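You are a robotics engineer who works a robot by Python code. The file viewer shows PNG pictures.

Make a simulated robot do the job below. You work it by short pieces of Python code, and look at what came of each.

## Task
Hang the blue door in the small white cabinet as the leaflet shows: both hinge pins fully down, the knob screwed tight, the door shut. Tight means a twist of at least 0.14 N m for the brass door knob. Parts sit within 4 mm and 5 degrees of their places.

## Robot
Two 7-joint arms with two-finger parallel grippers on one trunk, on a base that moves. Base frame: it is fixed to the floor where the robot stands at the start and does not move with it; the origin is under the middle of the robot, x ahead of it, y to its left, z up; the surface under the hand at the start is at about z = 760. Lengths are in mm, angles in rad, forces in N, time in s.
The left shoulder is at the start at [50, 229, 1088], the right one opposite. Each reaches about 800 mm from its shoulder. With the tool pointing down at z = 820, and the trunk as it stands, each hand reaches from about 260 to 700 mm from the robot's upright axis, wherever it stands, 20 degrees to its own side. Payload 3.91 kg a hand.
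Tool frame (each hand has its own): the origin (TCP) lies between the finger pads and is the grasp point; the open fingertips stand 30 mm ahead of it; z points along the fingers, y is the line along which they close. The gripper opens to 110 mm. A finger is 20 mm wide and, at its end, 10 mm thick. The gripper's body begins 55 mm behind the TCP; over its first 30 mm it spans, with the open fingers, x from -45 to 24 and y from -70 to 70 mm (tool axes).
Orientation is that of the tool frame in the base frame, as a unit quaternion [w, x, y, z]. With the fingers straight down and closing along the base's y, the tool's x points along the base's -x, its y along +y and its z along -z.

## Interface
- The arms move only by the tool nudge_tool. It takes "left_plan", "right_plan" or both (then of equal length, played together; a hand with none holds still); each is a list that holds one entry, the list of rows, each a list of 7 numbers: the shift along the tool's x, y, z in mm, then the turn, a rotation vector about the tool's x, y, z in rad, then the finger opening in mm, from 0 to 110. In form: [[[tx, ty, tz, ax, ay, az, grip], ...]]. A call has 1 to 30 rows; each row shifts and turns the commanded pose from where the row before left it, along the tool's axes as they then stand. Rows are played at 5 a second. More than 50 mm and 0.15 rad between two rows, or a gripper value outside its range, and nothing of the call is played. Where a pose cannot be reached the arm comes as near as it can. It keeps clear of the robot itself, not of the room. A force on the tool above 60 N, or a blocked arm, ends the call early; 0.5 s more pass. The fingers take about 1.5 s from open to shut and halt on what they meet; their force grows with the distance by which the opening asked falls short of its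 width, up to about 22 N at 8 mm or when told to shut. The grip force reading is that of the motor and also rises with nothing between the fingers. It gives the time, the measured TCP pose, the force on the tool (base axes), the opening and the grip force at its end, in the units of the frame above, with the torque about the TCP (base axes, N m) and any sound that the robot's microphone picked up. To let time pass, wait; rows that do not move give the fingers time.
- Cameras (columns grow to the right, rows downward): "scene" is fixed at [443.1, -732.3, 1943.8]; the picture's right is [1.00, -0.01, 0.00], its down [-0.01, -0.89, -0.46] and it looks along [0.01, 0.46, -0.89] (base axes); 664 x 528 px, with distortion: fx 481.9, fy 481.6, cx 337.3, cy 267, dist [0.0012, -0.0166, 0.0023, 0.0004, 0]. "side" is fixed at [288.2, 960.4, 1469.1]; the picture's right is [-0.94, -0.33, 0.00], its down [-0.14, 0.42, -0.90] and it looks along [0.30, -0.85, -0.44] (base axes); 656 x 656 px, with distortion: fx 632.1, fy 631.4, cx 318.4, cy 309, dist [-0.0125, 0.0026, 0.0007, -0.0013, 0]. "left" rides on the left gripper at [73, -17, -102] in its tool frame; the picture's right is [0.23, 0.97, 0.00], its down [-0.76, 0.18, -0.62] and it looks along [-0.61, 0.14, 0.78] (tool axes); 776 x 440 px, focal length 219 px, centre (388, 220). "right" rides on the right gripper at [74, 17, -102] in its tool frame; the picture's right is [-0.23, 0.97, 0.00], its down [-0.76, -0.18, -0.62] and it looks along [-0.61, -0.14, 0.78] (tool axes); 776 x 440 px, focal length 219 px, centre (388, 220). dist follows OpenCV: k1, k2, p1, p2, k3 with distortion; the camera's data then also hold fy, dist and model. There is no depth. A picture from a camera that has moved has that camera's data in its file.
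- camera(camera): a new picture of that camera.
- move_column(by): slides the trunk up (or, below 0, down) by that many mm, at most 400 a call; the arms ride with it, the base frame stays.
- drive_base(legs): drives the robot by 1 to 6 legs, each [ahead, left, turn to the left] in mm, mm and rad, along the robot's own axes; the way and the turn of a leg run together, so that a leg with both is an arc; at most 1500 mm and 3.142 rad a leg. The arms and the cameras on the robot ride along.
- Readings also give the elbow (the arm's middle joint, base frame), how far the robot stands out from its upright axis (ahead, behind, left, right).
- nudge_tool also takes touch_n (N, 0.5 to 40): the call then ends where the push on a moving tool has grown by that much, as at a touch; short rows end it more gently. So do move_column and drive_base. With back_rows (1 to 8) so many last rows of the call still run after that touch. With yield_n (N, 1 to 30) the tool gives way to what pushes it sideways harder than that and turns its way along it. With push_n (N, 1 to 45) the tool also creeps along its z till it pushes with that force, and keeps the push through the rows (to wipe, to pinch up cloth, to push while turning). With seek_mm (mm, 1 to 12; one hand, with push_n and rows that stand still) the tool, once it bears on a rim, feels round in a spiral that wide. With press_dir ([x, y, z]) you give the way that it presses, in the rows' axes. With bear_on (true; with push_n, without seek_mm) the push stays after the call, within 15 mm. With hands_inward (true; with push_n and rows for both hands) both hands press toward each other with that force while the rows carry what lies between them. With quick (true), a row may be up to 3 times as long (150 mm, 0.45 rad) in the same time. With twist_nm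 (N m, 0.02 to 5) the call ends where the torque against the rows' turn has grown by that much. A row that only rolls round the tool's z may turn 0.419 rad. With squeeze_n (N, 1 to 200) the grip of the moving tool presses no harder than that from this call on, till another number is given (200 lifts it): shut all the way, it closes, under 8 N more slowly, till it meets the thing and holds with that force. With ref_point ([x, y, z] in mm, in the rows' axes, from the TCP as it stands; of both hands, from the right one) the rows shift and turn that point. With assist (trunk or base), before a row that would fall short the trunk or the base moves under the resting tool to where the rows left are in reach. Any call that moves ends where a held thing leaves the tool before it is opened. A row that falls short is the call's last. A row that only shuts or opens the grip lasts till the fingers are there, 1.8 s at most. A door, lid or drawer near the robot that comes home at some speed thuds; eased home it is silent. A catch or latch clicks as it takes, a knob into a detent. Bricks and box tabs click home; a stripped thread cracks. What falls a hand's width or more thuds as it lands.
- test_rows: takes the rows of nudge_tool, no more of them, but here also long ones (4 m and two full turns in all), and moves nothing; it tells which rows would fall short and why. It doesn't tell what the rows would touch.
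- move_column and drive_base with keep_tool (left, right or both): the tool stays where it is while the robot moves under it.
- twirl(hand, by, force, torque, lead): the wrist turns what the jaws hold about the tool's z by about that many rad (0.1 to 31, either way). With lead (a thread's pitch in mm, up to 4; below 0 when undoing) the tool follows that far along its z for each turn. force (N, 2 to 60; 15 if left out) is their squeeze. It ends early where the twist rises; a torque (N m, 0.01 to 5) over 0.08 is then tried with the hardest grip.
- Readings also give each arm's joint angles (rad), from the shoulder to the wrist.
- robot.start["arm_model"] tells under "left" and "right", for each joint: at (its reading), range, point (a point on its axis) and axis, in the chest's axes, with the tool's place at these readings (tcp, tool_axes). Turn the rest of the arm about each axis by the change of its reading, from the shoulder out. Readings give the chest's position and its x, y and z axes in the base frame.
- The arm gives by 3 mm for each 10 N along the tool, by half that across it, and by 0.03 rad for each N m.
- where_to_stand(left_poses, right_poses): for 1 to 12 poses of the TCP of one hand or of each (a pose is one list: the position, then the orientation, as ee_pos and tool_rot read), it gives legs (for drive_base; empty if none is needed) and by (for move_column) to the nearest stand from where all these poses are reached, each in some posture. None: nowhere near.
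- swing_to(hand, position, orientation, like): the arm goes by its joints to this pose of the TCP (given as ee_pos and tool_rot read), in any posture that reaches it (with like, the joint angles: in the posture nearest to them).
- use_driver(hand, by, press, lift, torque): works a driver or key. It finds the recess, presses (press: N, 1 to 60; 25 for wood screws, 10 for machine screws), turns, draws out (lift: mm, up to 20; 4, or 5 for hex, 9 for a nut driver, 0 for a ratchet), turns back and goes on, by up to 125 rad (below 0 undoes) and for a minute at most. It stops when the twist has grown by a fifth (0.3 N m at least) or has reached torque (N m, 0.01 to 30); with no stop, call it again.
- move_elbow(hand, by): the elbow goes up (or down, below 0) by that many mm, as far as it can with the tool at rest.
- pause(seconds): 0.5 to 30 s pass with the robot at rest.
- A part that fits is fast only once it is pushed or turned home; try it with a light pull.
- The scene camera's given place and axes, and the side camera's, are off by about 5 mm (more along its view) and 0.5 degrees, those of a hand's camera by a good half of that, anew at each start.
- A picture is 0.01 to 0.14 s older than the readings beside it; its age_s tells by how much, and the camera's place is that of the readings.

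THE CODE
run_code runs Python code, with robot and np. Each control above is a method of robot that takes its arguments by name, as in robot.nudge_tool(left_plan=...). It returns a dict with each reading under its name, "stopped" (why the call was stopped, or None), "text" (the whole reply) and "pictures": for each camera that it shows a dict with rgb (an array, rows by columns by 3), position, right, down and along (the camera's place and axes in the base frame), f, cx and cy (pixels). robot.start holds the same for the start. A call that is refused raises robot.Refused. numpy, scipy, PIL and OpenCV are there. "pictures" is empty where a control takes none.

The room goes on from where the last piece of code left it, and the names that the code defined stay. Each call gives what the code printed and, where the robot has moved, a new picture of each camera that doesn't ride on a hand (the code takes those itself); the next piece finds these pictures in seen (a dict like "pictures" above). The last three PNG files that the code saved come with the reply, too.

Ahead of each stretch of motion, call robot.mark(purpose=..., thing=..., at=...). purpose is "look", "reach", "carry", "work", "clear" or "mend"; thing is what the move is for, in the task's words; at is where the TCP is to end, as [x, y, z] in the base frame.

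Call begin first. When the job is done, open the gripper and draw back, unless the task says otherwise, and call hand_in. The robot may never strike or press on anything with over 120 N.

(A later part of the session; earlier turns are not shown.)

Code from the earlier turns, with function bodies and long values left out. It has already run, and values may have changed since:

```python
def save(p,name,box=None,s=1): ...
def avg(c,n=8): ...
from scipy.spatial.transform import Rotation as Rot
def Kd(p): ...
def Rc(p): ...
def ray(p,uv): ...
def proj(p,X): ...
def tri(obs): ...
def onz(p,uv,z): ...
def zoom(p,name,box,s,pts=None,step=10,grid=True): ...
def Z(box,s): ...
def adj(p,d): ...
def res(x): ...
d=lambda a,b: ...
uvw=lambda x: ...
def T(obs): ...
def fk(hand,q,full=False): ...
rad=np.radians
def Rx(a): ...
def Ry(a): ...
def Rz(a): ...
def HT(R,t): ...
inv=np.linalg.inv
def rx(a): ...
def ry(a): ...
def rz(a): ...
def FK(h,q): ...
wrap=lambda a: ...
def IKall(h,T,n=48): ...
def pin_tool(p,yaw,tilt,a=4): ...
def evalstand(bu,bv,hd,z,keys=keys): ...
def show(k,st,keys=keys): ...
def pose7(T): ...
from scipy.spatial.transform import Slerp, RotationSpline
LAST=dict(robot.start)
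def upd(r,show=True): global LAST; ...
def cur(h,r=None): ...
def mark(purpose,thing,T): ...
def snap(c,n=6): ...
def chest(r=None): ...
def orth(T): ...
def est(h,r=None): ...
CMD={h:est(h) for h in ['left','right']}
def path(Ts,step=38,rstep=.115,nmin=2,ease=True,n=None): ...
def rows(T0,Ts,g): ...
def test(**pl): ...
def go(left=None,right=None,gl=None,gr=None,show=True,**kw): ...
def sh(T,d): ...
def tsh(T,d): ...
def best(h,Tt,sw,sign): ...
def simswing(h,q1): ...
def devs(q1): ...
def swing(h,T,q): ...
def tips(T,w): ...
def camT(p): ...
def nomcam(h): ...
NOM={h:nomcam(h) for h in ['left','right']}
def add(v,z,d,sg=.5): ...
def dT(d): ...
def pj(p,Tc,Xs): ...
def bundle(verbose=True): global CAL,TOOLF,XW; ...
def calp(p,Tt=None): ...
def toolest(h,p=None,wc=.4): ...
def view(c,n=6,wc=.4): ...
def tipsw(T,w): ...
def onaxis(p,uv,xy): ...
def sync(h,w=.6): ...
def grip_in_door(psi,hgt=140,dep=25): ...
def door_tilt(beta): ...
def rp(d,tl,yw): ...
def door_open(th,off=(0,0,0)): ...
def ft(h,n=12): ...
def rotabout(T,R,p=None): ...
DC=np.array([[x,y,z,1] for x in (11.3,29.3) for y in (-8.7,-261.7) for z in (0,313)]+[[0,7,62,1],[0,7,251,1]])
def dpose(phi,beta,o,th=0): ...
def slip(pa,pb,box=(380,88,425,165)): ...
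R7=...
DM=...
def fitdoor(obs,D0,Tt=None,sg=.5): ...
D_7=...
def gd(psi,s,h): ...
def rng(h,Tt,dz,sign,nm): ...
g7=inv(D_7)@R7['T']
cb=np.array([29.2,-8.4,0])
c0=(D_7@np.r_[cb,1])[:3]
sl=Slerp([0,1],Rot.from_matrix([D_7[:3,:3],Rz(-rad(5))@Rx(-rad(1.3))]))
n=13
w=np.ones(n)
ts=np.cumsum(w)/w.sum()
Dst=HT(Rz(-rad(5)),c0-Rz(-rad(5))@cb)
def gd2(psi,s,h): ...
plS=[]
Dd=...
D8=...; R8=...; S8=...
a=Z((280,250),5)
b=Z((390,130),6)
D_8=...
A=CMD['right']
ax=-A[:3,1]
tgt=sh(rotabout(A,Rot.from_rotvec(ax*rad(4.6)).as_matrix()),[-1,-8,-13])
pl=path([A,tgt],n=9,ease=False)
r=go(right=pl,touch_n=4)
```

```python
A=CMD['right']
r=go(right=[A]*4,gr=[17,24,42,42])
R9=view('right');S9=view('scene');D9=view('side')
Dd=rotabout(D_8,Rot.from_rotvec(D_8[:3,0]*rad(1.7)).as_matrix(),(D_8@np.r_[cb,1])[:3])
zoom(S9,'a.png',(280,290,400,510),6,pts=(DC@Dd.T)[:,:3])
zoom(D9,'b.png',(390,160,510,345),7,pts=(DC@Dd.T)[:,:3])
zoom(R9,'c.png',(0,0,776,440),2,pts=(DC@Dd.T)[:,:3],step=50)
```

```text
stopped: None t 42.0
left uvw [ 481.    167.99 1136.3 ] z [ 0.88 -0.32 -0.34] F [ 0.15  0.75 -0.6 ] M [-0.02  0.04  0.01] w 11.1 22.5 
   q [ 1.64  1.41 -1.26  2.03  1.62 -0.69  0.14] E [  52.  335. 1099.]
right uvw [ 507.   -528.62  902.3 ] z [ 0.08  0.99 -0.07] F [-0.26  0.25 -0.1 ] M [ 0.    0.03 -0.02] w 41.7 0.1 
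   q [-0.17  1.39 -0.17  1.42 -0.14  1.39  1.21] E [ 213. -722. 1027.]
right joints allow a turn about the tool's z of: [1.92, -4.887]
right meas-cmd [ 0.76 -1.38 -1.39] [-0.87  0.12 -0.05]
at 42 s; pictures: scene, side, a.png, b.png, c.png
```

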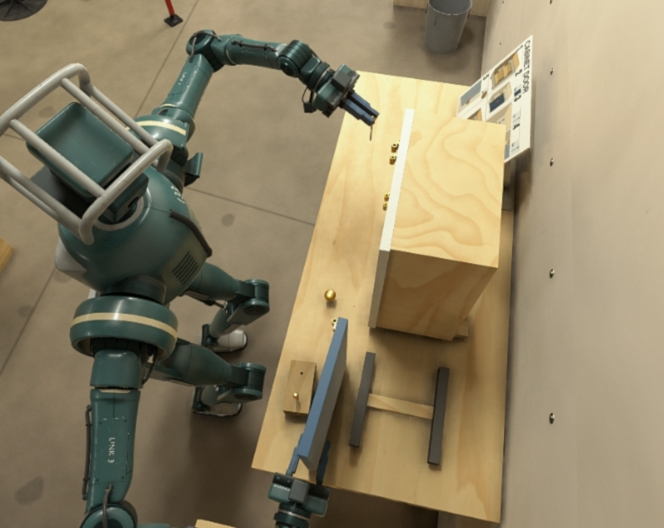

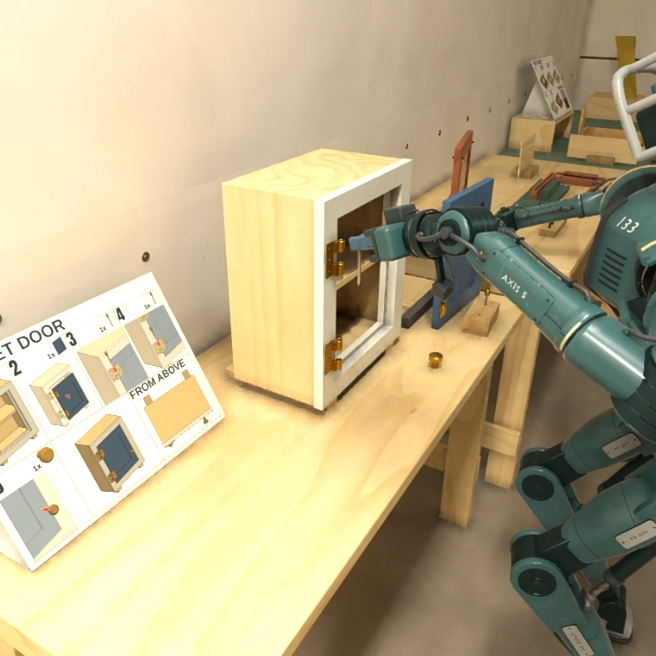

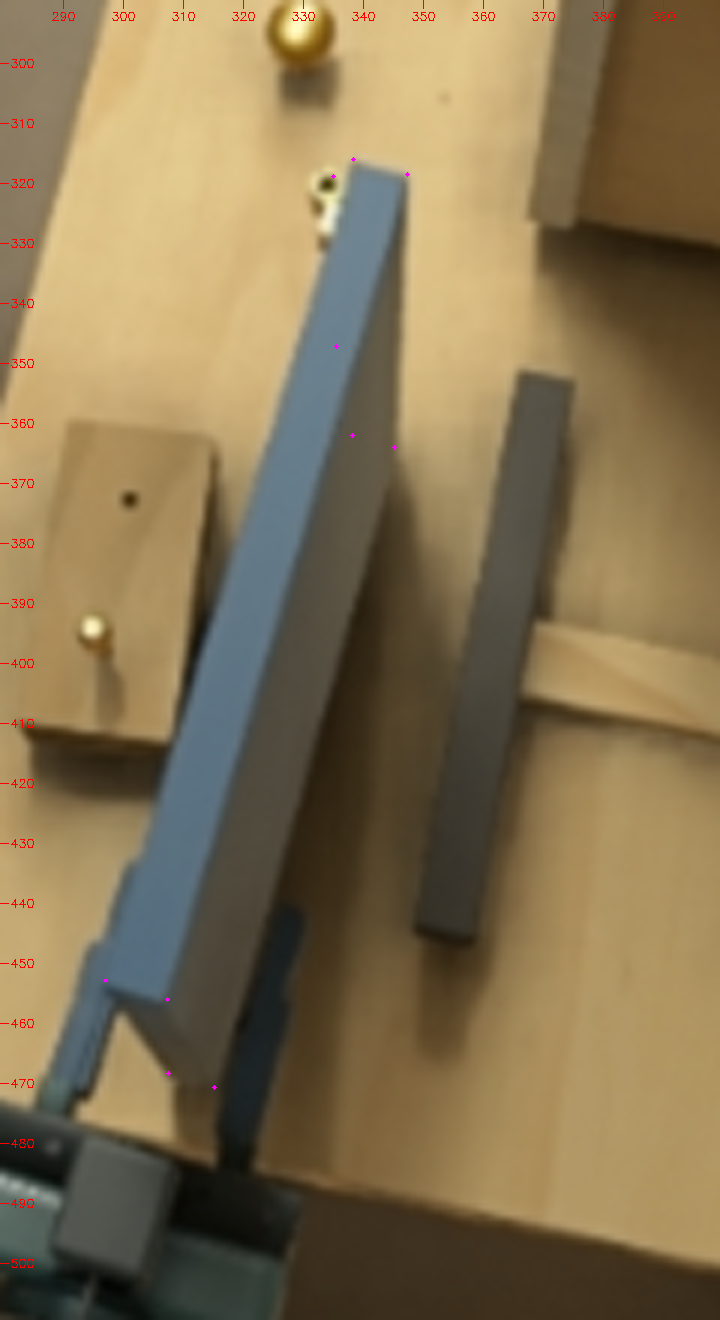

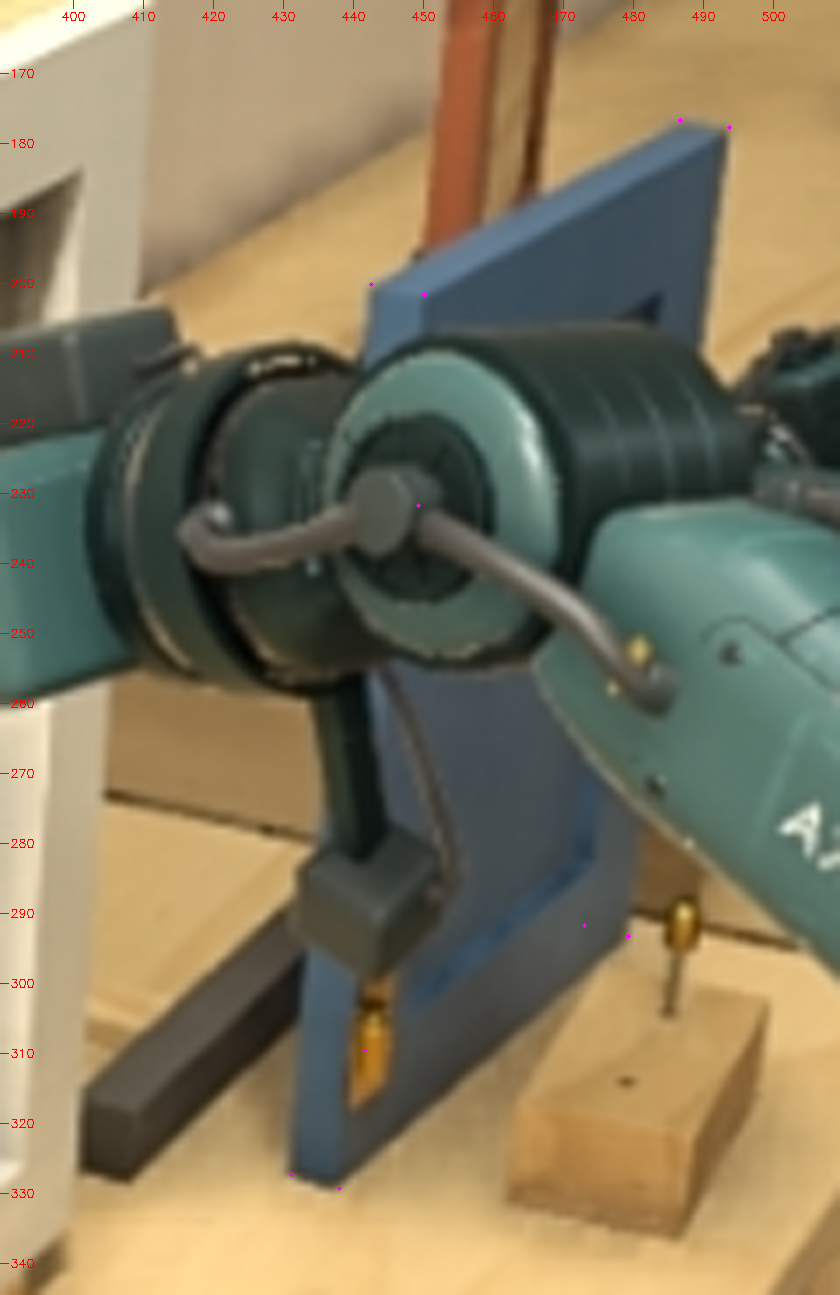

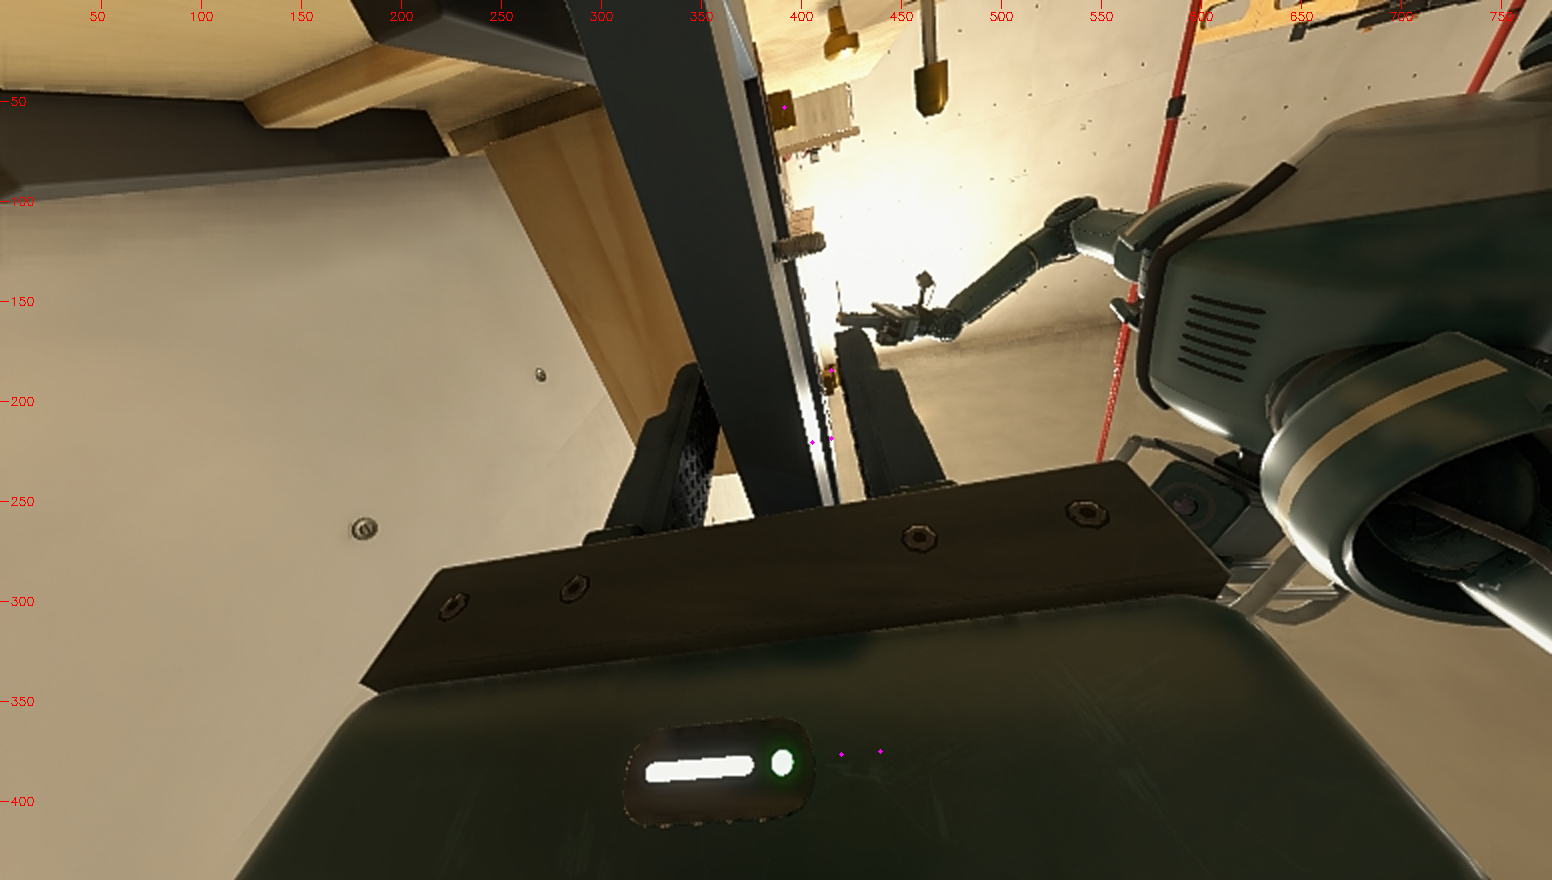

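```python
Dst=HT(Rz(-rad(4.56)),[0,0,0]);Dst[:3,3]=np.array([516.3,-296.6,761.2])-Dst[:3,:3]@DM['DBL']
def gpts(h,w):
    p=[[x,s*(w/2+t),z] for x in(-10,10) for s in(-1,1) for t in(0,14) for z in np.linspace(-58,30,6)]
    p+=[[x,y,z] for x in(-24,24) for y in np.linspace(-62,62,13) for z in(-58,-80,-100)]+[[-45,y,z] for y in(-15,0,15) for z in(-65,-100)]
    c=NOM[h][:3,3];p+=[list(c+d) for d in np.r_[np.eye(3),-np.eye(3)]*22]
    return np.c_[p,np.ones(len(p))]
def boxdist(p,lo,hi): return np.linalg.norm(np.maximum(np.maximum(lo-p,p-hi),0),axis=1).min()
def doorclear(Tt,w,Dd,h='right'): return boxdist((gpts(h,w)@(inv(Dd)@Tt).T)[:,:3],np.array([11.2,-261.4,0]),np.array([29.2,-8.4,313]))
Rout=Dst@gd(-18,315,235)
for psi,s,hh in [(-60,200,365),(-55,215,370)]:
  Rab=Dst@gd2(psi,s,hh)
  for sw0 in [1.2,1.5]:
    qa=best('right',Rout,sw0,1)
    for sw in [1.15,1.4]:
        qb=best('right',Rab,sw,1);Ts=[chest()@FK('right',qa+(qb-qa)*t)[0] for t in np.linspace(0,1,11)]
        print(qa,qb,'\n   clear',np.array([doorclear(t,70,Dst) for t in Ts]).round(),'\n   v',np.array([t[1,3] for t in Ts]).round(),'u',np.array([t[0,3] for t in Ts]).round())
pl=path([CMD['right'],Rout]);print([round(doorclear(t,50,Dst)) for t in pl]);test(right=pl)
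```

```text
[-0.27  1.26  0.55  1.37 -0.65  1.7   1.74] [ 1.87  1.34 -1.26  1.65 -1.01  1.8  -0.74] 
   clear [34. 18.  6.  0.  0.  0.  2. 11. 19. 24. 33.] 
   v [-603. -577. -553. -532. -514. -500. -490. -484. -482. -483. -488.] u [501. 509. 516. 520. 522. 523. 522. 520. 518. 514. 510.]
[-0.27  1.26  0.55  1.37 -0.65  1.7   1.74] [ 2.49  1.33 -2.    1.65 -0.9   1.68 -0.83] 
   clear [34. 14.  0.  0.  0.  0.  6. 15. 21. 26. 33.] 
   v [-603. -568. -535. -508. -485. -470. -461. -460. -464. -474. -488.] u [501. 513. 522. 528. 530. 530. 528. 525. 521. 516. 510.]
[-0.88  1.42  0.89  1.37 -0.41  1.59  1.55] [ 1.87  1.34 -1.26  1.65 -1.01  1.8  -0.74] 
   clear [34. 19. 11.  1.  0.  0.  0.  3. 13. 21. 33.] 
   v [-603. -588. -571. -553. -535. -519. -505. -494. -488. -485. -488.] u [501. 501. 503. 505. 508. 511. 512. 514. 514. 513. 510.]
[-0.88  1.42  0.89  1.37 -0.41  1.59  1.55] [ 2.49  1.33 -2.    1.65 -0.9   1.68 -0.83] 
   clear [34. 21. 13.  0.  0.  0.  0.  4. 17. 23. 33.] 
   v [-603. -583. -560. -536. -513. -492. -477. -468. -467. -474. -488.] u [501. 504. 508. 513. 517. 519. 521. 520. 518. 515. 510.]
[-0.27  1.26  0.55  1.37 -0.65  1.7   1.74] [ 1.94  1.39 -1.34  1.62 -0.94  1.77 -0.81] 
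   clear [34. 17.  4.  0.  0.  0.  4. 13. 20. 26. 37.] 
   v [-603. -577. -553. -533. -517. -505. -497. -494. -494. -497. -503.] u [501. 510. 517. 522. 524. 525. 524. 521. 518. 514. 509.]
[-0.27  1.26  0.55  1.37 -0.65  1.7   1.74] [ 2.67  1.36 -2.2   1.62 -0.82  1.66 -0.9 ] 
   clear [34. 12.  0.  0.  0.  0.  9. 17. 23. 29. 37.] 
   v [-603. -567. -534. -506. -485. -472. -466. -468. -475. -488. -503.] u [501. 515. 525. 530. 532. 532. 530. 526. 522. 516. 509.]
[-0.88  1.42  0.89  1.37 -0.41  1.59  1.55] [ 1.94  1.39 -1.34  1.62 -0.94  1.77 -0.81] 
   clear [34. 21. 13.  4.  0.  0.  0.  6. 16. 23. 37.] 
   v [-603. -587. -570. -554. -538. -523. -512. -504. -499. -499. -503.] u [501. 503. 506. 509. 511. 514. 515. 515. 514. 512. 509.]
[-0.88  1.42  0.89  1.37 -0.41  1.59  1.55] [ 2.67  1.36 -2.2   1.62 -0.82  1.66 -0.9 ] 
   clear [34. 23. 11.  0.  0.  0.  0. 10. 19. 25. 37.] 
   v [-603. -582. -559. -535. -513. -494. -481. -475. -477. -487. -503.] u [501. 505. 511. 516. 520. 523. 523. 522. 520. 515. 509.]
[16, 16, 16, 16, 22, 27]
every row is in reach
at 42 s; pictures: scene, side
```

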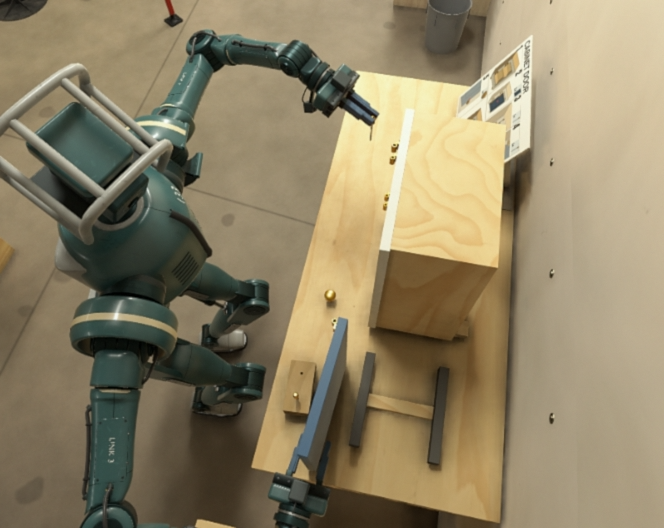

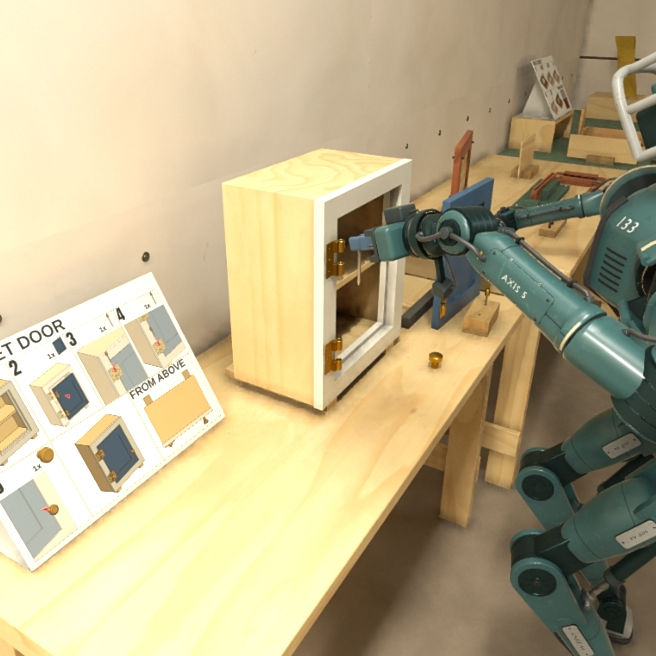

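```python
sync('right',.8)
Rout=Dst@gd(-42,272,385)
pl=path([CMD['right'],Dst@gd(-20,268,245),Rout],step=30)
gr=np.minimum(42+14*np.arange(1,len(pl)+1),80)
print([round(doorclear(t,g,Dst)) for t,g in zip(pl,gr)]);r=test(right=pl)
rng('right',Rout,0,1,'out')
if 'every row' in r['text']:
    mark('reach','blue door',Dst@gd2(-60,170,293))
    r=go(right=pl,gr=gr)
```

```text
[19, 26, 31, 31, 31, 31, 31, 31, 35, 47, 54]
every row is in reach
out
    sw 0.79 m 0.03 [ 1.    1.31 -0.16  1.45 -0.98  1.97  2.31] [ 280. -703. 1061.]
stopped: None t 44.6
left uvw [ 480.9   167.97 1136.  ] z [ 0.88 -0.32 -0.34] F [-0.35 -0.28 -0.3 ] M [-0.01 -0.02 -0.01] w 11.1 21.9 
   q [ 1.64  1.41 -1.26  2.03  1.62 -0.69  0.14] E [  48.  332. 1100.]
right uvw [ 504.07 -556.42 1145.2 ] z [ 0.07  0.74 -0.67] F [ 0.36 -0.74 -0.6 ] M [ 0.02 -0.02  0.03] w 80.2 0.2 
   q [ 0.05  2.34 -0.36  1.46  0.07  1.5   1.44] E [ 196. -648. 1298.]
right joints allow a turn about the tool's z of: [1.745, -5.061]
right meas-cmd [-0.01  3.03 -0.69] [-0.32 -0.08 -0.4 ]
at 45 s; pictures: scene, side
```

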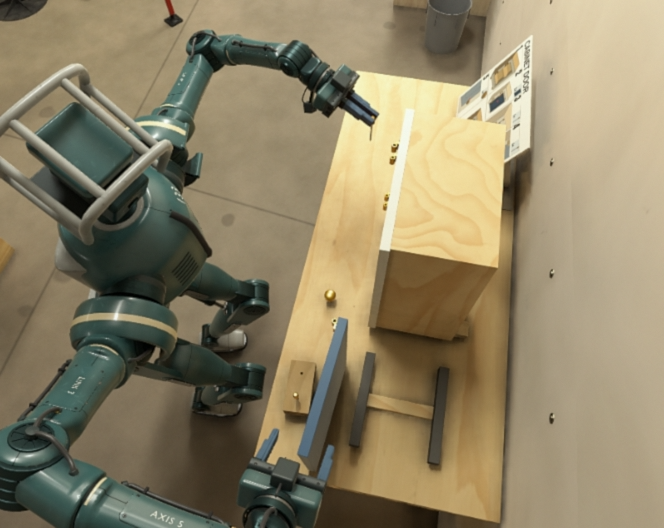

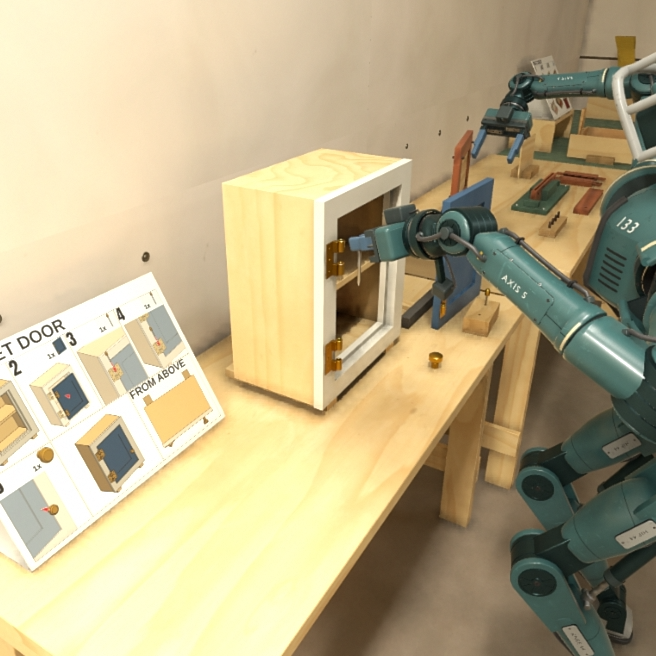

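```python
def cabclear(Tt,w,h='right'):
    p=(gpts(h,w)@Tt.T)[:,:3]
    return min(boxdist(p,np.array([571.3,-198,1139]),np.array([780,152,1178.3])),boxdist(p,np.array([571.3,-198,780]),np.array([780,-152,1178])),boxdist(p,np.array([571.3,107,780]),np.array([780,152,1178])))
for psi,s,hh in [(-60,170,293),(-70,165,293),(-70,160,298),(-75,155,300)]:
    print(psi,s,hh,[(th,round(cabclear(door_open(rad(th))@gd2(psi,s,hh),30))) for th in (14,16,18,20,22)])
q0=np.array(LAST['right_joint angles'])
for psi,s,hh in [(-60,190,375),(-68,185,385)]:
    Rab=Dst@gd2(psi,s,hh)
    for sw in [1.2,1.4,1.6]:
        qb=best('right',Rab,sw,1);Ts=[chest()@FK('right',q0+(qb-q0)*t)[0] for t in np.linspace(0,1,11)]
        print(qb,'\n   clear',np.array([doorclear(t,80,Dst) for t in Ts]).round(),'cab',round(min(cabclear(t,80) for t in Ts)),'\n   u',np.array([t[0,3] for t in Ts]).round(),'v',np.array([t[1,3] for t in Ts]).round(),'z',np.array([t[2,3] for t in Ts]).round())
```

```text
-60 170 293 [(14, 0), (16, 0), (18, 0), (20, 0), (22, 2)]
-70 165 293 [(14, 0), (16, 0), (18, 0), (20, 0), (22, 0)]
-70 160 298 [(14, 0), (16, 0), (18, 0), (20, 3), (22, 5)]
-75 155 300 [(14, 0), (16, 0), (18, 0), (20, 0), (22, 6)]
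[ 1.92  1.31 -1.29  1.64 -1.    1.81 -0.71] 
   clear [54. 54. 55. 49. 37. 28. 30.  0.  0. 16. 44.] cab 261 
   u [505. 481. 463. 454. 452. 457. 467. 479. 491. 503. 511.] v [-558. -589. -608. -615. -610. -597. -577. -553. -527. -502. -478.] z [1146. 1141. 1127. 1110. 1093. 1080. 1075. 1077. 1089. 1108. 1136.]
[ 2.46  1.3  -1.95  1.64 -0.89  1.69 -0.8 ] 
   clear [54. 61. 68. 61. 41. 18. 17.  0.  1. 19. 44.] cab 261 
   u [505. 477. 457. 448. 450. 460. 474. 487. 499. 507. 511.] v [-558. -602. -627. -633. -623. -600. -571. -539. -511. -490. -478.] z [1146. 1140. 1121. 1097. 1074. 1060. 1056. 1063. 1080. 1105. 1136.]
[ 2.84  1.22 -2.45  1.64 -0.76  1.58 -0.9 ] 
   clear [54. 65. 74. 61. 33.  4.  0.  0.  6. 21. 44.] cab 256 
   u [505. 475. 455. 450. 457. 472. 487. 499. 507. 511. 511.] v [-558. -611. -638. -639. -619. -584. -545. -509. -482. -471. -478.] z [1146. 1137. 1111. 1080. 1055. 1042. 1043. 1055. 1076. 1103. 1136.]
[ 1.97  1.22 -1.29  1.62 -1.08  1.92 -0.66] 
   clear [54. 52. 52. 44. 32. 27. 30.  0.  0. 16. 51.] cab 250 
   u [505. 479. 461. 451. 449. 455. 466. 479. 493. 504. 511.] v [-558. -590. -609. -614. -608. -594. -572. -547. -521. -496. -473.] z [1146. 1139. 1124. 1105. 1087. 1074. 1070. 1075. 1089. 1113. 1146.]
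[ 2.38  1.22 -1.82  1.62 -0.97  1.79 -0.73] 
   clear [54. 58. 62. 54. 32. 17. 16.  0.  0. 19. 51.] cab 250 
   u [505. 477. 457. 448. 450. 460. 473. 487. 499. 507. 511.] v [-558. -600. -623. -628. -617. -594. -565. -534. -506. -485. -473.] z [1146. 1139. 1119. 1095. 1073. 1059. 1056. 1065. 1083. 1111. 1146.]
[ 2.72  1.16 -2.27  1.62 -0.85  1.68 -0.82] 
   clear [54. 62. 68. 55. 25.  5.  0.  0.  5. 21. 51.] cab 250 
   u [505. 475. 455. 450. 457. 470. 485. 498. 506. 511. 511.] v [-558. -608. -633. -634. -614. -581. -543. -507. -481. -469. -473.] z [1146. 1137. 1111. 1080. 1056. 1044. 1045. 1057. 1079. 1109. 1146.]
at 45 s; pictures: none, as the robot has not moved
```

```python
print([(th,round(cabclear(door_open(rad(th))@gd2(-64,162,298),30),1)) for th in (20,22,23,24,25)])
out=[]
for psi in [-50,-57,-64]:
  for s in [220,250,280]:
    for hh in [385,410]:
      Rab=Dst@gd2(psi,s,hh)
      for sw in [1.1,1.3,1.5]:
        qb=best('right',Rab,sw,1);Ts=[chest()@FK('right',q0+(qb-q0)*t)[0] for t in np.linspace(0,1,21)]
        z=np.array([t[2,3] for t in Ts]);out.append((round(min(doorclear(t,80,Dst) for t in Ts)),round(min(z[0],z[-1])-z.min()),psi,s,hh,sw,qb))
for o in out:
    if o[0]>25: print(o)
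```

```text
[(20, np.float64(4.9)), (22, np.float64(4.9)), (23, np.float64(4.9)), (24, np.float64(5.9)), (25, np.float64(8.2))]
(31, 56, -50, 280, 385, 1.1, array([ 2.1 ,  1.46, -1.48,  1.44, -0.88,  1.88, -0.97]))
(34, 54, -50, 280, 410, 1.1, array([ 2.33,  1.41, -1.68,  1.38, -0.85,  1.91, -0.96]))
(29, 63, -57, 280, 385, 1.1, array([ 2.14,  1.42, -1.5 ,  1.46, -0.97,  1.94, -0.94]))
(32, 60, -57, 280, 410, 1.1, array([ 2.31,  1.37, -1.64,  1.39, -0.94,  1.97, -0.94]))
(28, 70, -64, 280, 385, 1.1, array([ 2.13,  1.38, -1.47,  1.47, -1.06,  2.  , -0.92]))
(26, 74, -64, 280, 410, 1.1, array([ 2.46,  1.32, -1.81,  1.41, -0.99,  2.  , -0.94]))
at 45 s; pictures: none, as the robot has not moved
```

```python
out=[]
for psi in [-35,-42,-50]:
  for s in [280,300,320]:
    for hh in [350,370,390]:
     for du in [0,-30]:
      Rab=sh(Dst@gd2(psi,s,hh),[du,0,0])
      for sw in [.85,1.0,1.15]:
        qb=best('right',Rab,sw,1);Ts=[chest()@FK('right',q0+(qb-q0)*t)[0] for t in np.linspace(0,1,21)]
        z=np.array([t[2,3] for t in Ts]);out.append((round(min(doorclear(t,80,Dst) for t in Ts)),round(min(z[0],z[-1])-z.min()),psi,s,hh,du,sw,qb))
for o in out:
    if o[0]>=33 and o[1]<45 and o[-1][1]<1.47: print(o)
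```

```text
(37, 5, -35, 280, 390, 0, 0.85, array([ 0.89,  1.37, -0.11,  1.42, -0.86,  1.89, -0.89]))
(39, 7, -35, 280, 390, 0, 1.0, array([ 1.  ,  1.45, -0.33,  1.42, -0.78,  1.83, -0.95]))
(38, 0, -35, 300, 370, 0, 0.85, array([ 0.67,  1.37,  0.08,  1.39, -0.88,  1.92, -0.96]))
(39, 0, -35, 300, 370, 0, 1.0, array([ 0.65,  1.45, -0.  ,  1.39, -0.8 ,  1.86, -1.02]))
(51, 2, -35, 300, 390, 0, 0.85, array([ 0.9 ,  1.39, -0.13,  1.35, -0.85,  1.94, -0.94]))
(54, 5, -35, 300, 390, 0, 1.0, array([ 1.05,  1.47, -0.37,  1.35, -0.77,  1.88, -1.  ]))
(54, 5, -35, 300, 390, 0, 1.15, array([ 1.05,  1.47, -0.37,  1.35, -0.77,  1.88, -1.  ]))
(36, 0, -35, 320, 350, 0, 0.85, array([ 0.5 ,  1.36,  0.23,  1.35, -0.91,  1.96, -1.03]))
(50, 0, -35, 320, 370, 0, 0.85, array([ 0.69,  1.39,  0.06,  1.32, -0.88,  1.97, -1.01]))
(50, 0, -35, 320, 370, 0, 1.0, array([ 0.68,  1.47, -0.03,  1.32, -0.8 ,  1.91, -1.06]))
(50, 0, -35, 320, 370, 0, 1.15, array([ 0.68,  1.47, -0.03,  1.32, -0.8 ,  1.91, -1.06]))
(54, 0, -35, 320, 390, 0, 0.85, array([ 0.95,  1.41, -0.17,  1.28, -0.85,  1.98, -0.99]))
(34, 0, -35, 320, 390, -30, 0.85, array([ 0.38,  1.44,  0.4 ,  1.4 , -0.8 ,  1.97, -0.94]))
(39, 13, -42, 280, 390, 0, 0.85, array([ 1.1 ,  1.37, -0.31,  1.42, -0.94,  1.96, -0.87]))
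(40, 19, -42, 280, 390, 0, 1.0, array([ 1.33,  1.44, -0.64,  1.42, -0.86,  1.89, -0.93]))
(43, 4, -42, 300, 370, 0, 0.85, array([ 0.87,  1.38, -0.1 ,  1.4 , -0.96,  1.98, -0.94]))
(45, 6, -42, 300, 370, 0, 1.0, array([ 0.97,  1.46, -0.3 ,  1.4 , -0.88,  1.91, -1.  ]))
(54, 10, -42, 300, 390, 0, 0.85, array([ 1.12,  1.39, -0.33,  1.36, -0.94,  1.99, -0.92]))
(54, 19, -42, 300, 390, 0, 1.0, array([ 1.4 ,  1.46, -0.71,  1.36, -0.86,  1.93, -0.98]))
(42, 0, -42, 300, 390, -30, 0.85, array([ 0.68,  1.44,  0.12,  1.47, -0.88,  1.98, -0.88]))
(47, 0, -42, 320, 350, 0, 0.85, array([ 0.66,  1.37,  0.09,  1.37, -0.99,  2.  , -1.02]))
(47, 0, -42, 320, 350, 0, 1.0, array([ 0.63,  1.45,  0.02,  1.37, -0.91,  1.93, -1.07]))
(54, 3, -42, 320, 370, 0, 0.85, array([ 0.93,  1.43, -0.21,  1.34, -0.93,  1.98, -1.02]))
(54, 13, -42, 320, 390, 0, 0.85, array([ 1.29,  1.44, -0.55,  1.3 , -0.9 ,  2.  , -1.01]))
(54, 20, -42, 320, 390, 0, 1.0, array([ 1.5 ,  1.47, -0.81,  1.3 , -0.86,  1.97, -1.03]))
(39, 28, -50, 280, 390, 0, 0.85, array([ 1.42,  1.38, -0.65,  1.43, -0.99,  1.99, -0.88]))
(38, 33, -50, 280, 390, 0, 1.0, array([ 1.59,  1.41, -0.87,  1.43, -0.95,  1.96, -0.91]))
(37, 13, -50, 280, 390, -30, 0.85, array([ 1.14,  1.46, -0.36,  1.54, -0.93,  1.98, -0.84]))
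(35, 4, -50, 300, 350, 0, 0.85, array([ 0.88,  1.4 , -0.16,  1.46, -1.05,  1.99, -0.97]))
(36, 5, -50, 300, 350, 0, 1.0, array([ 0.94,  1.44, -0.27,  1.46, -1.01,  1.95, -0.99]))
(43, 15, -50, 300, 370, 0, 0.85, array([ 1.16,  1.41, -0.42,  1.42, -1.02,  2.01, -0.95]))
(44, 19, -50, 300, 370, 0, 1.0, array([ 1.31,  1.44, -0.61,  1.42, -0.98,  1.97, -0.98]))
(34, 1, -50, 300, 370, -30, 0.85, array([ 0.66,  1.46,  0.09,  1.53, -0.96,  2.  , -0.91]))
(34, 1, -50, 300, 370, -30, 1.0, array([ 0.66,  1.46,  0.09,  1.53, -0.96,  2.  , -0.91]))
(34, 1, -50, 300, 370, -30, 1.15, array([ 0.66,  1.46,  0.09,  1.53, -0.96,  2.  , -0.91]))
(52, 34, -50, 300, 390, 0, 0.85, array([ 1.66,  1.43, -0.94,  1.38, -0.96,  1.99, -0.96]))
(52, 34, -50, 300, 390, 0, 1.0, array([ 1.66,  1.43, -0.94,  1.38, -0.96,  1.99, -0.96]))
(49, 3, -50, 320, 350, 0, 0.85, array([ 0.94,  1.46, -0.27,  1.4 , -1.01,  1.98, -1.05]))
(49, 3, -50, 320, 350, 0, 1.0, array([ 0.94,  1.46, -0.27,  1.4 , -1.01,  1.98, -1.05]))
(54, 18, -50, 320, 370, 0, 0.85, array([ 1.37,  1.46, -0.68,  1.36, -0.99,  2.  , -1.03]))
(54, 18, -50, 320, 370, 0, 1.0, array([ 1.37,  1.46, -0.68,  1.36, -0.99,  2.  , -1.03]))
at 45 s; pictures: none, as the robot has not moved
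```

```python
out=[]
for psi in [-35,-45,-55]:
  for s in [200,230,260]:
    for hh in [400,430,460]:
     for du in [0,40]:
      Rab=sh(Dst@gd2(psi,s,hh),[du,0,0])
      for sw in [1.15,1.35]:
        qb=best('right',Rab,sw,1);Ts=[chest()@FK('right',q0+(qb-q0)*t)[0] for t in np.linspace(0,1,15)]
        z=np.array([t[2,3] for t in Ts]);out.append((round(min(doorclear(t,80,Dst) for t in Ts)),round(min(z[0],z[-1])-z.min()),psi,s,hh,du,sw,qb))
for o in out:
    if o[0]>=28 and o[1]<47 and o[-1][0]>1.8: print(o)
```

```text
(31, 37, -35, 200, 460, 40, 1.15, array([ 2.17,  1.24, -1.55,  1.29, -0.66,  1.68, -0.88]))
(36, 46, -35, 230, 400, 40, 1.15, array([ 1.9 ,  1.37, -1.36,  1.36, -0.7 ,  1.67, -0.98]))
(38, 42, -35, 230, 430, 40, 1.15, array([ 2.11,  1.32, -1.53,  1.3 , -0.67,  1.7 , -0.96]))
(39, 38, -35, 230, 460, 40, 1.15, array([ 2.24,  1.26, -1.64,  1.21, -0.64,  1.75, -0.94]))
(49, 44, -35, 260, 430, 40, 1.15, array([ 2.19,  1.33, -1.63,  1.21, -0.66,  1.77, -1.02]))
(33, 40, -35, 260, 460, 0, 1.15, array([ 2.64,  1.36, -2.03,  1.31, -0.57,  1.78, -0.95]))
(54, 41, -35, 260, 460, 40, 1.15, array([ 2.31,  1.26, -1.72,  1.13, -0.63,  1.82, -1.01]))
at 45 s; pictures: none, as the robot has not moved
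```

```python
Rab=sh(Dst@gd2(-35,242,435),[40,0,0]);qb=best('right',Rab,1.12,1)
Ts=[chest()@FK('right',q0+(qb-q0)*t)[0] for t in np.linspace(0,1,31)];print(qb,min(doorclear(t,80,Dst) for t in Ts),min(t[2,3] for t in Ts))
G2=gd2(-64,162,298);Rt=Dst@G2
mark('reach','blue door',Rt)
r=swing('right',Rab,qb)
pl=path([Rab,Dst@gd2(-56,186,355),Rt],step=24,rstep=.09)
print([round(doorclear(t,50,Dst)) for t in pl])
TH=rad(23)
test(right=pl+[sh(Rt,[0,0,70]),door_open(TH,(-30,-40,0))@G2,door_open(TH)@G2])
R10=view('right');zoom(R10,'c.png',(0,0,776,440),2,pts=(DC@Dst.T)[:,:3],step=50)
```

```text
[ 2.02  1.31 -1.39  1.25 -0.71  1.76 -0.95] 43.54929205154139 1111.4078145423125
stopped: None t 48.2
left uvw [ 480.9   167.97 1136.4 ] z [ 0.88 -0.32 -0.34] F [-1.13 -0.95 -0.5 ] M [-0.04 -0.05  0.02] w 11.1 22.5 
   q [ 1.64  1.41 -1.26  2.03  1.62 -0.69  0.14] E [  48.  332. 1100.]
right uvw [ 546.79 -530.25 1194.8 ] z [ 0.07  0.81 -0.58] F [-0.07 -0.63 -0.4 ] M [ 0.04 -0.    0.  ] w 80.2 0.1 
   q [-0.15  2.12  0.17  1.25 -0.1   1.58 -1.39] E [ 238. -674. 1247.]
err [-0.49 -0.09 -1.02]
[90, 78, 59, 41, 25, 16, 15, 16, 16]
right hand would fall short: row 11, 12 (row 11: joint 2 at its end (1 is at the shoulder); short by 82.0 mm and 0.07 rad; another posture of the arm reaches the last pose; with assist the robot looks for a place from which the rows are in reach)
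at 48 s; pictures: scene, side, c.png
```

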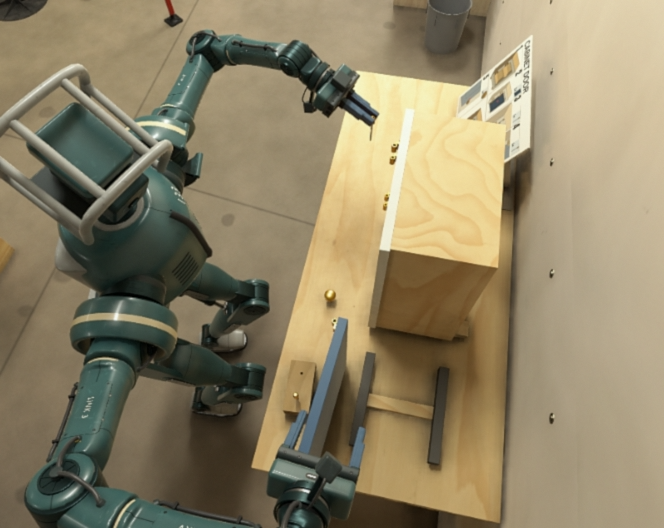

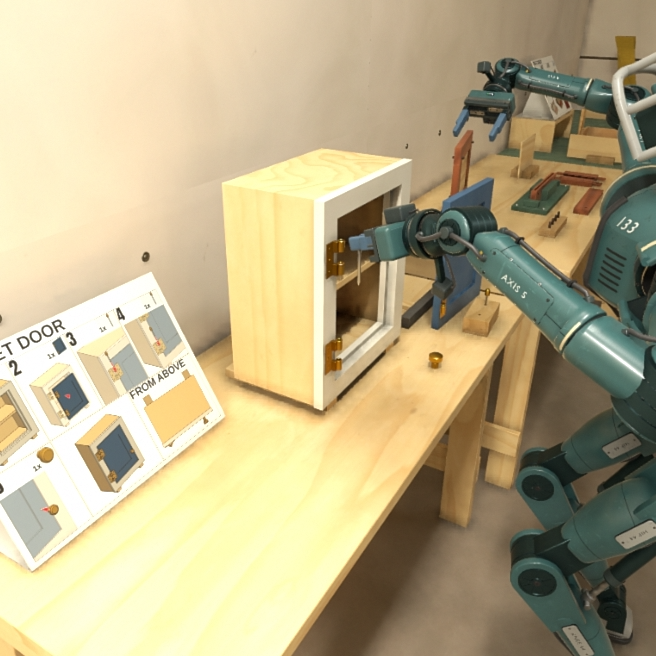

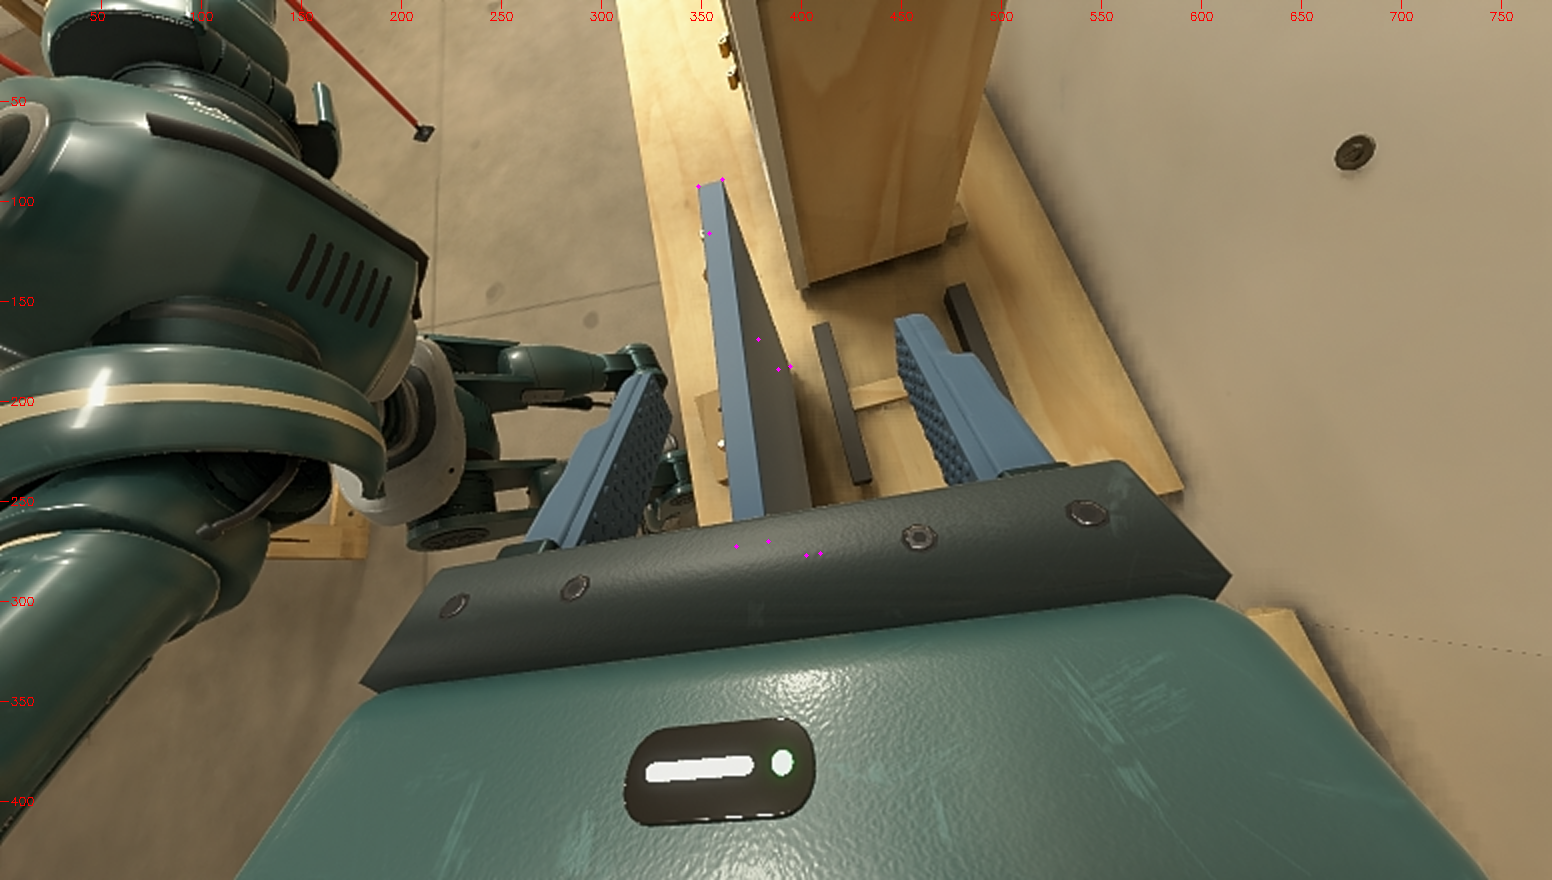

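```python
Rfin=door_open(TH)@G2
def marg(h,Tt,B,flip=False):
    sol=[o for o in IKall(h,inv(B)@Tt,24) if (o[2][5]>0 and o[2][1]>1.57 if flip else o[2][5]<0 and o[2][1]<1.5 and .5<o[1]<1.7)]
    return max([o[0] for o in sol],default=-1)
out=[]
Lt_=pin_tool([560,114.6,1185],rad(11),rad(20));Ll_=pin_tool([560,114.6,927],rad(11),rad(20))
for bu in [-40,0,44,90]:
  for bv in [-260,-211,-160,-110,-60]:
    for hd in [0,12,22,32,42]:
      for z in [1000,1088,1180]:
        B=HT(Rz(rad(hd)),[bu,bv,z]);m1=marg('right',Rfin,B,True)
        if m1<0.02: continue
        m2,yy=max((marg('left',pin_tool([443,-409.5,837],rad(y),rad(20)),B),y) for y in (-45,-65))
        if m2<0.02: continue
        out.append((round(min(m1,m2),2),round(m1,2),round(m2,2),yy,round(marg('left',Lt_,B),2),round(marg('left',Ll_,B),2),bu,bv,hd,z))
out.sort(reverse=True)
for o in out[:40]: print(np.array(o))
```

```text
[   0.14    0.14    0.18  -65.      0.83    0.75   90.   -260.     42.   1088.  ]
[   0.13    0.13    0.23  -45.      0.74    0.83   90.   -260.     42.   1180.  ]
[   0.12    0.14    0.12  -45.      0.74    0.7    44.   -260.     42.   1180.  ]
[   0.1     0.25    0.1   -45.      0.68    0.76   90.   -211.     42.   1180.  ]
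[   0.1     0.16    0.1   -45.      0.7     0.74   44.   -260.     42.   1088.  ]
[   0.09    0.09    0.19  -65.      0.52    0.66   90.   -211.     32.   1180.  ]
[   0.09    0.09    0.1   -45.      0.71    0.84   44.   -211.     32.   1180.  ]
[   0.08    0.08    0.11  -65.      0.83    0.71   44.   -211.     32.   1088.  ]
[   0.07    0.07    0.18  -65.      0.64    0.53   90.   -211.     32.   1088.  ]
[   0.07    0.07    0.07  -65.      0.62    0.75   44.   -260.     42.   1000.  ]
[   0.05    0.28    0.05  -65.      0.75    0.69   90.   -211.     42.   1088.  ]
[   0.05    0.19    0.05  -65.      0.49    0.64   90.   -160.     32.   1180.  ]
[   0.05    0.05    0.17  -65.      0.34    0.49   90.   -160.     22.   1180.  ]
[   0.05    0.05    0.14  -65.      0.76    0.71   90.   -260.     42.   1000.  ]
[   0.05    0.05    0.1   -65.      0.52    0.66   44.   -160.     22.   1180.  ]
[   0.03    0.22    0.03  -65.      0.62    0.5    90.   -160.     32.   1088.  ]
[   0.03    0.07    0.03  -65.      0.74    0.78    0.   -211.     32.   1088.  ]
at 48 s; pictures: none, as the robot has not moved
```

```python
def swinfo(qa,qb,w=80):
    Ts=[chest()@FK('right',qa+(qb-qa)*t)[0] for t in np.linspace(0,1,17)]
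    z=np.array([t[2,3] for t in Ts]);lo=np.array([(gpts('right',w)@t.T)[:,2].min() for t in Ts]);p=np.array([t[:3,3] for t in Ts])
    dd=(p[-1]-p[0]);L=np.linalg.norm(dd);dd/=L;tt=np.clip((p-p[0])@dd,0,L)
    return round(min(doorclear(t,w,Dst) for t in Ts)),round(min(z[0],z[-1])-z.min()),round(min(lo[0],lo[-1])-lo.min()),round(np.linalg.norm(p-p[0]-np.outer(tt,dd),axis=1).max())
print('wanted',swinfo(q0,qb),'got',swinfo(q0,np.array(LAST['right_joint angles'])))
q0=np.array(LAST['right_joint angles']);out=[]
for psi in [-40,-52,-64]:
  for s in [160,190,220]:
    for hh in [365,385,405]:
     for du in [0,30]:
      Tt=sh(Dst@gd2(psi,s,hh),[du,0,0])
      for sw in [1.0,1.25,1.5]:
        qb=best('right',Tt,sw,1);out.append((*swinfo(q0,qb),psi,s,hh,du,sw,qb))
for o in out:
    if o[0]>=25 and o[2]<35: print(o)
```

```text
wanted (41, 35, 69, 101) got (27, 0, 16, 8)
(30, 13, 17, 80, -40, 160, 365, 0, 1.0, array([ 1.08,  1.28, -0.42,  1.71, -0.95,  1.64, -0.68]))
(32, 17, 19, 99, -40, 160, 365, 0, 1.25, array([ 1.76,  1.42, -1.26,  1.71, -0.78,  1.48, -0.81]))
(36, 20, 24, 82, -40, 160, 385, 0, 1.0, array([ 1.25,  1.29, -0.55,  1.68, -0.92,  1.65, -0.67]))
(36, 27, 30, 103, -40, 160, 385, 0, 1.25, array([ 1.97,  1.4 , -1.44,  1.68, -0.75,  1.51, -0.8 ]))
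(25, 29, 33, 93, -40, 160, 385, 30, 1.0, array([ 1.36,  1.22, -0.68,  1.56, -0.96,  1.67, -0.72]))
(44, 30, 33, 83, -40, 160, 405, 0, 1.0, array([ 1.42,  1.28, -0.69,  1.64, -0.9 ,  1.67, -0.65]))
(30, 8, 10, 74, -40, 190, 365, 0, 1.0, array([ 1.01,  1.33, -0.35,  1.66, -0.92,  1.69, -0.75]))
(29, 16, 18, 108, -40, 190, 365, 0, 1.25, array([ 1.89,  1.47, -1.39,  1.66, -0.75,  1.54, -0.88]))
(39, 15, 18, 82, -40, 190, 385, 0, 1.0, array([ 1.21,  1.34, -0.52,  1.63, -0.89,  1.7 , -0.73]))
(33, 28, 30, 116, -40, 190, 385, 0, 1.25, array([ 2.13,  1.44, -1.61,  1.63, -0.72,  1.56, -0.87]))
(30, 24, 26, 97, -40, 190, 385, 30, 1.0, array([ 1.36,  1.27, -0.68,  1.51, -0.93,  1.72, -0.78]))
(47, 25, 27, 88, -40, 190, 405, 0, 1.0, array([ 1.41,  1.33, -0.69,  1.59, -0.87,  1.72, -0.72]))
(33, 4, 5, 65, -40, 220, 365, 0, 1.0, array([ 0.94,  1.37, -0.27,  1.61, -0.9 ,  1.74, -0.82]))
(27, 18, 20, 116, -40, 220, 365, 0, 1.25, array([ 2.14,  1.5 , -1.65,  1.61, -0.73,  1.6 , -0.95]))
(29, 31, 31, 134, -40, 220, 365, 0, 1.5, array([ 2.68,  1.48, -2.24,  1.61, -0.68,  1.57, -0.99]))
(41, 10, 12, 77, -40, 220, 385, 0, 1.0, array([ 1.18,  1.38, -0.49,  1.57, -0.87,  1.75, -0.8 ]))
(32, 32, 33, 125, -40, 220, 385, 0, 1.25, array([ 2.38,  1.46, -1.86,  1.57, -0.7 ,  1.62, -0.94]))
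(33, 20, 22, 101, -40, 220, 385, 30, 1.0, array([ 1.37,  1.31, -0.69,  1.45, -0.91,  1.77, -0.85]))
(50, 20, 22, 90, -40, 220, 405, 0, 1.0, array([ 1.43,  1.38, -0.71,  1.53, -0.84,  1.77, -0.79]))
(43, 32, 33, 108, -40, 220, 405, 30, 1.0, array([ 1.54,  1.3 , -0.84,  1.4 , -0.89,  1.79, -0.84]))
(26, 23, 26, 95, -52, 220, 385, 0, 1.0, array([ 1.49,  1.33, -0.76,  1.57, -1.  ,  1.88, -0.75]))
at 48 s; pictures: none, as the robot has not moved
```

```python
Rab=Dst@gd2(-41,158,383);qb=best('right',Rab,1.22,1);print(qb,swinfo(q0,qb))
mark('reach','blue door',Rt)
r=swing('right',Rab,qb)
pl=path([Rab,Dst@gd2(-55,162,345),Rt],step=24,rstep=.09)
print([round(doorclear(t,50,Dst)) for t in pl])
test(right=pl+[sh(Rt,[0,0,70]),door_open(TH,(-30,-40,0))@G2,door_open(TH)@G2])
R10=view('right');zoom(R10,'c.png',(0,0,776,440),2,pts=[(Dst@[x,-s,313,1])[:3] for x in (11.2,29.2) for s in np.linspace(8.4,261.4,12)],step=50)
```

```text
[ 1.95  1.39 -1.42  1.68 -0.77  1.51 -0.79] (35, 27, 30, 103)
stopped: None t 52.6
left uvw [ 480.9   167.97 1136.4 ] z [ 0.88 -0.32 -0.34] F [1.17 0.25 0.1 ] M [-0.03 -0.02  0.02] w 11.1 22.0 
   q [ 1.64  1.41 -1.26  2.03  1.62 -0.69  0.14] E [  49.  332. 1098.]
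right uvw [ 513.33 -448.08 1144.5 ] z [ 0.06  0.75 -0.66] F [ 0.27  0.16 -0.1 ] M [ 0.01  0.   -0.02] w 80.2 0.1 
   q [ 1.36  1.32 -0.7   1.69 -0.9   1.62 -0.69] E [ 288. -698. 1085.]
err [ 0.03 -0.86  0.26]
[43, 35, 23, 16, 16, 16, 16]
every row is in reach
at 53 s; pictures: scene, side, c.png
```

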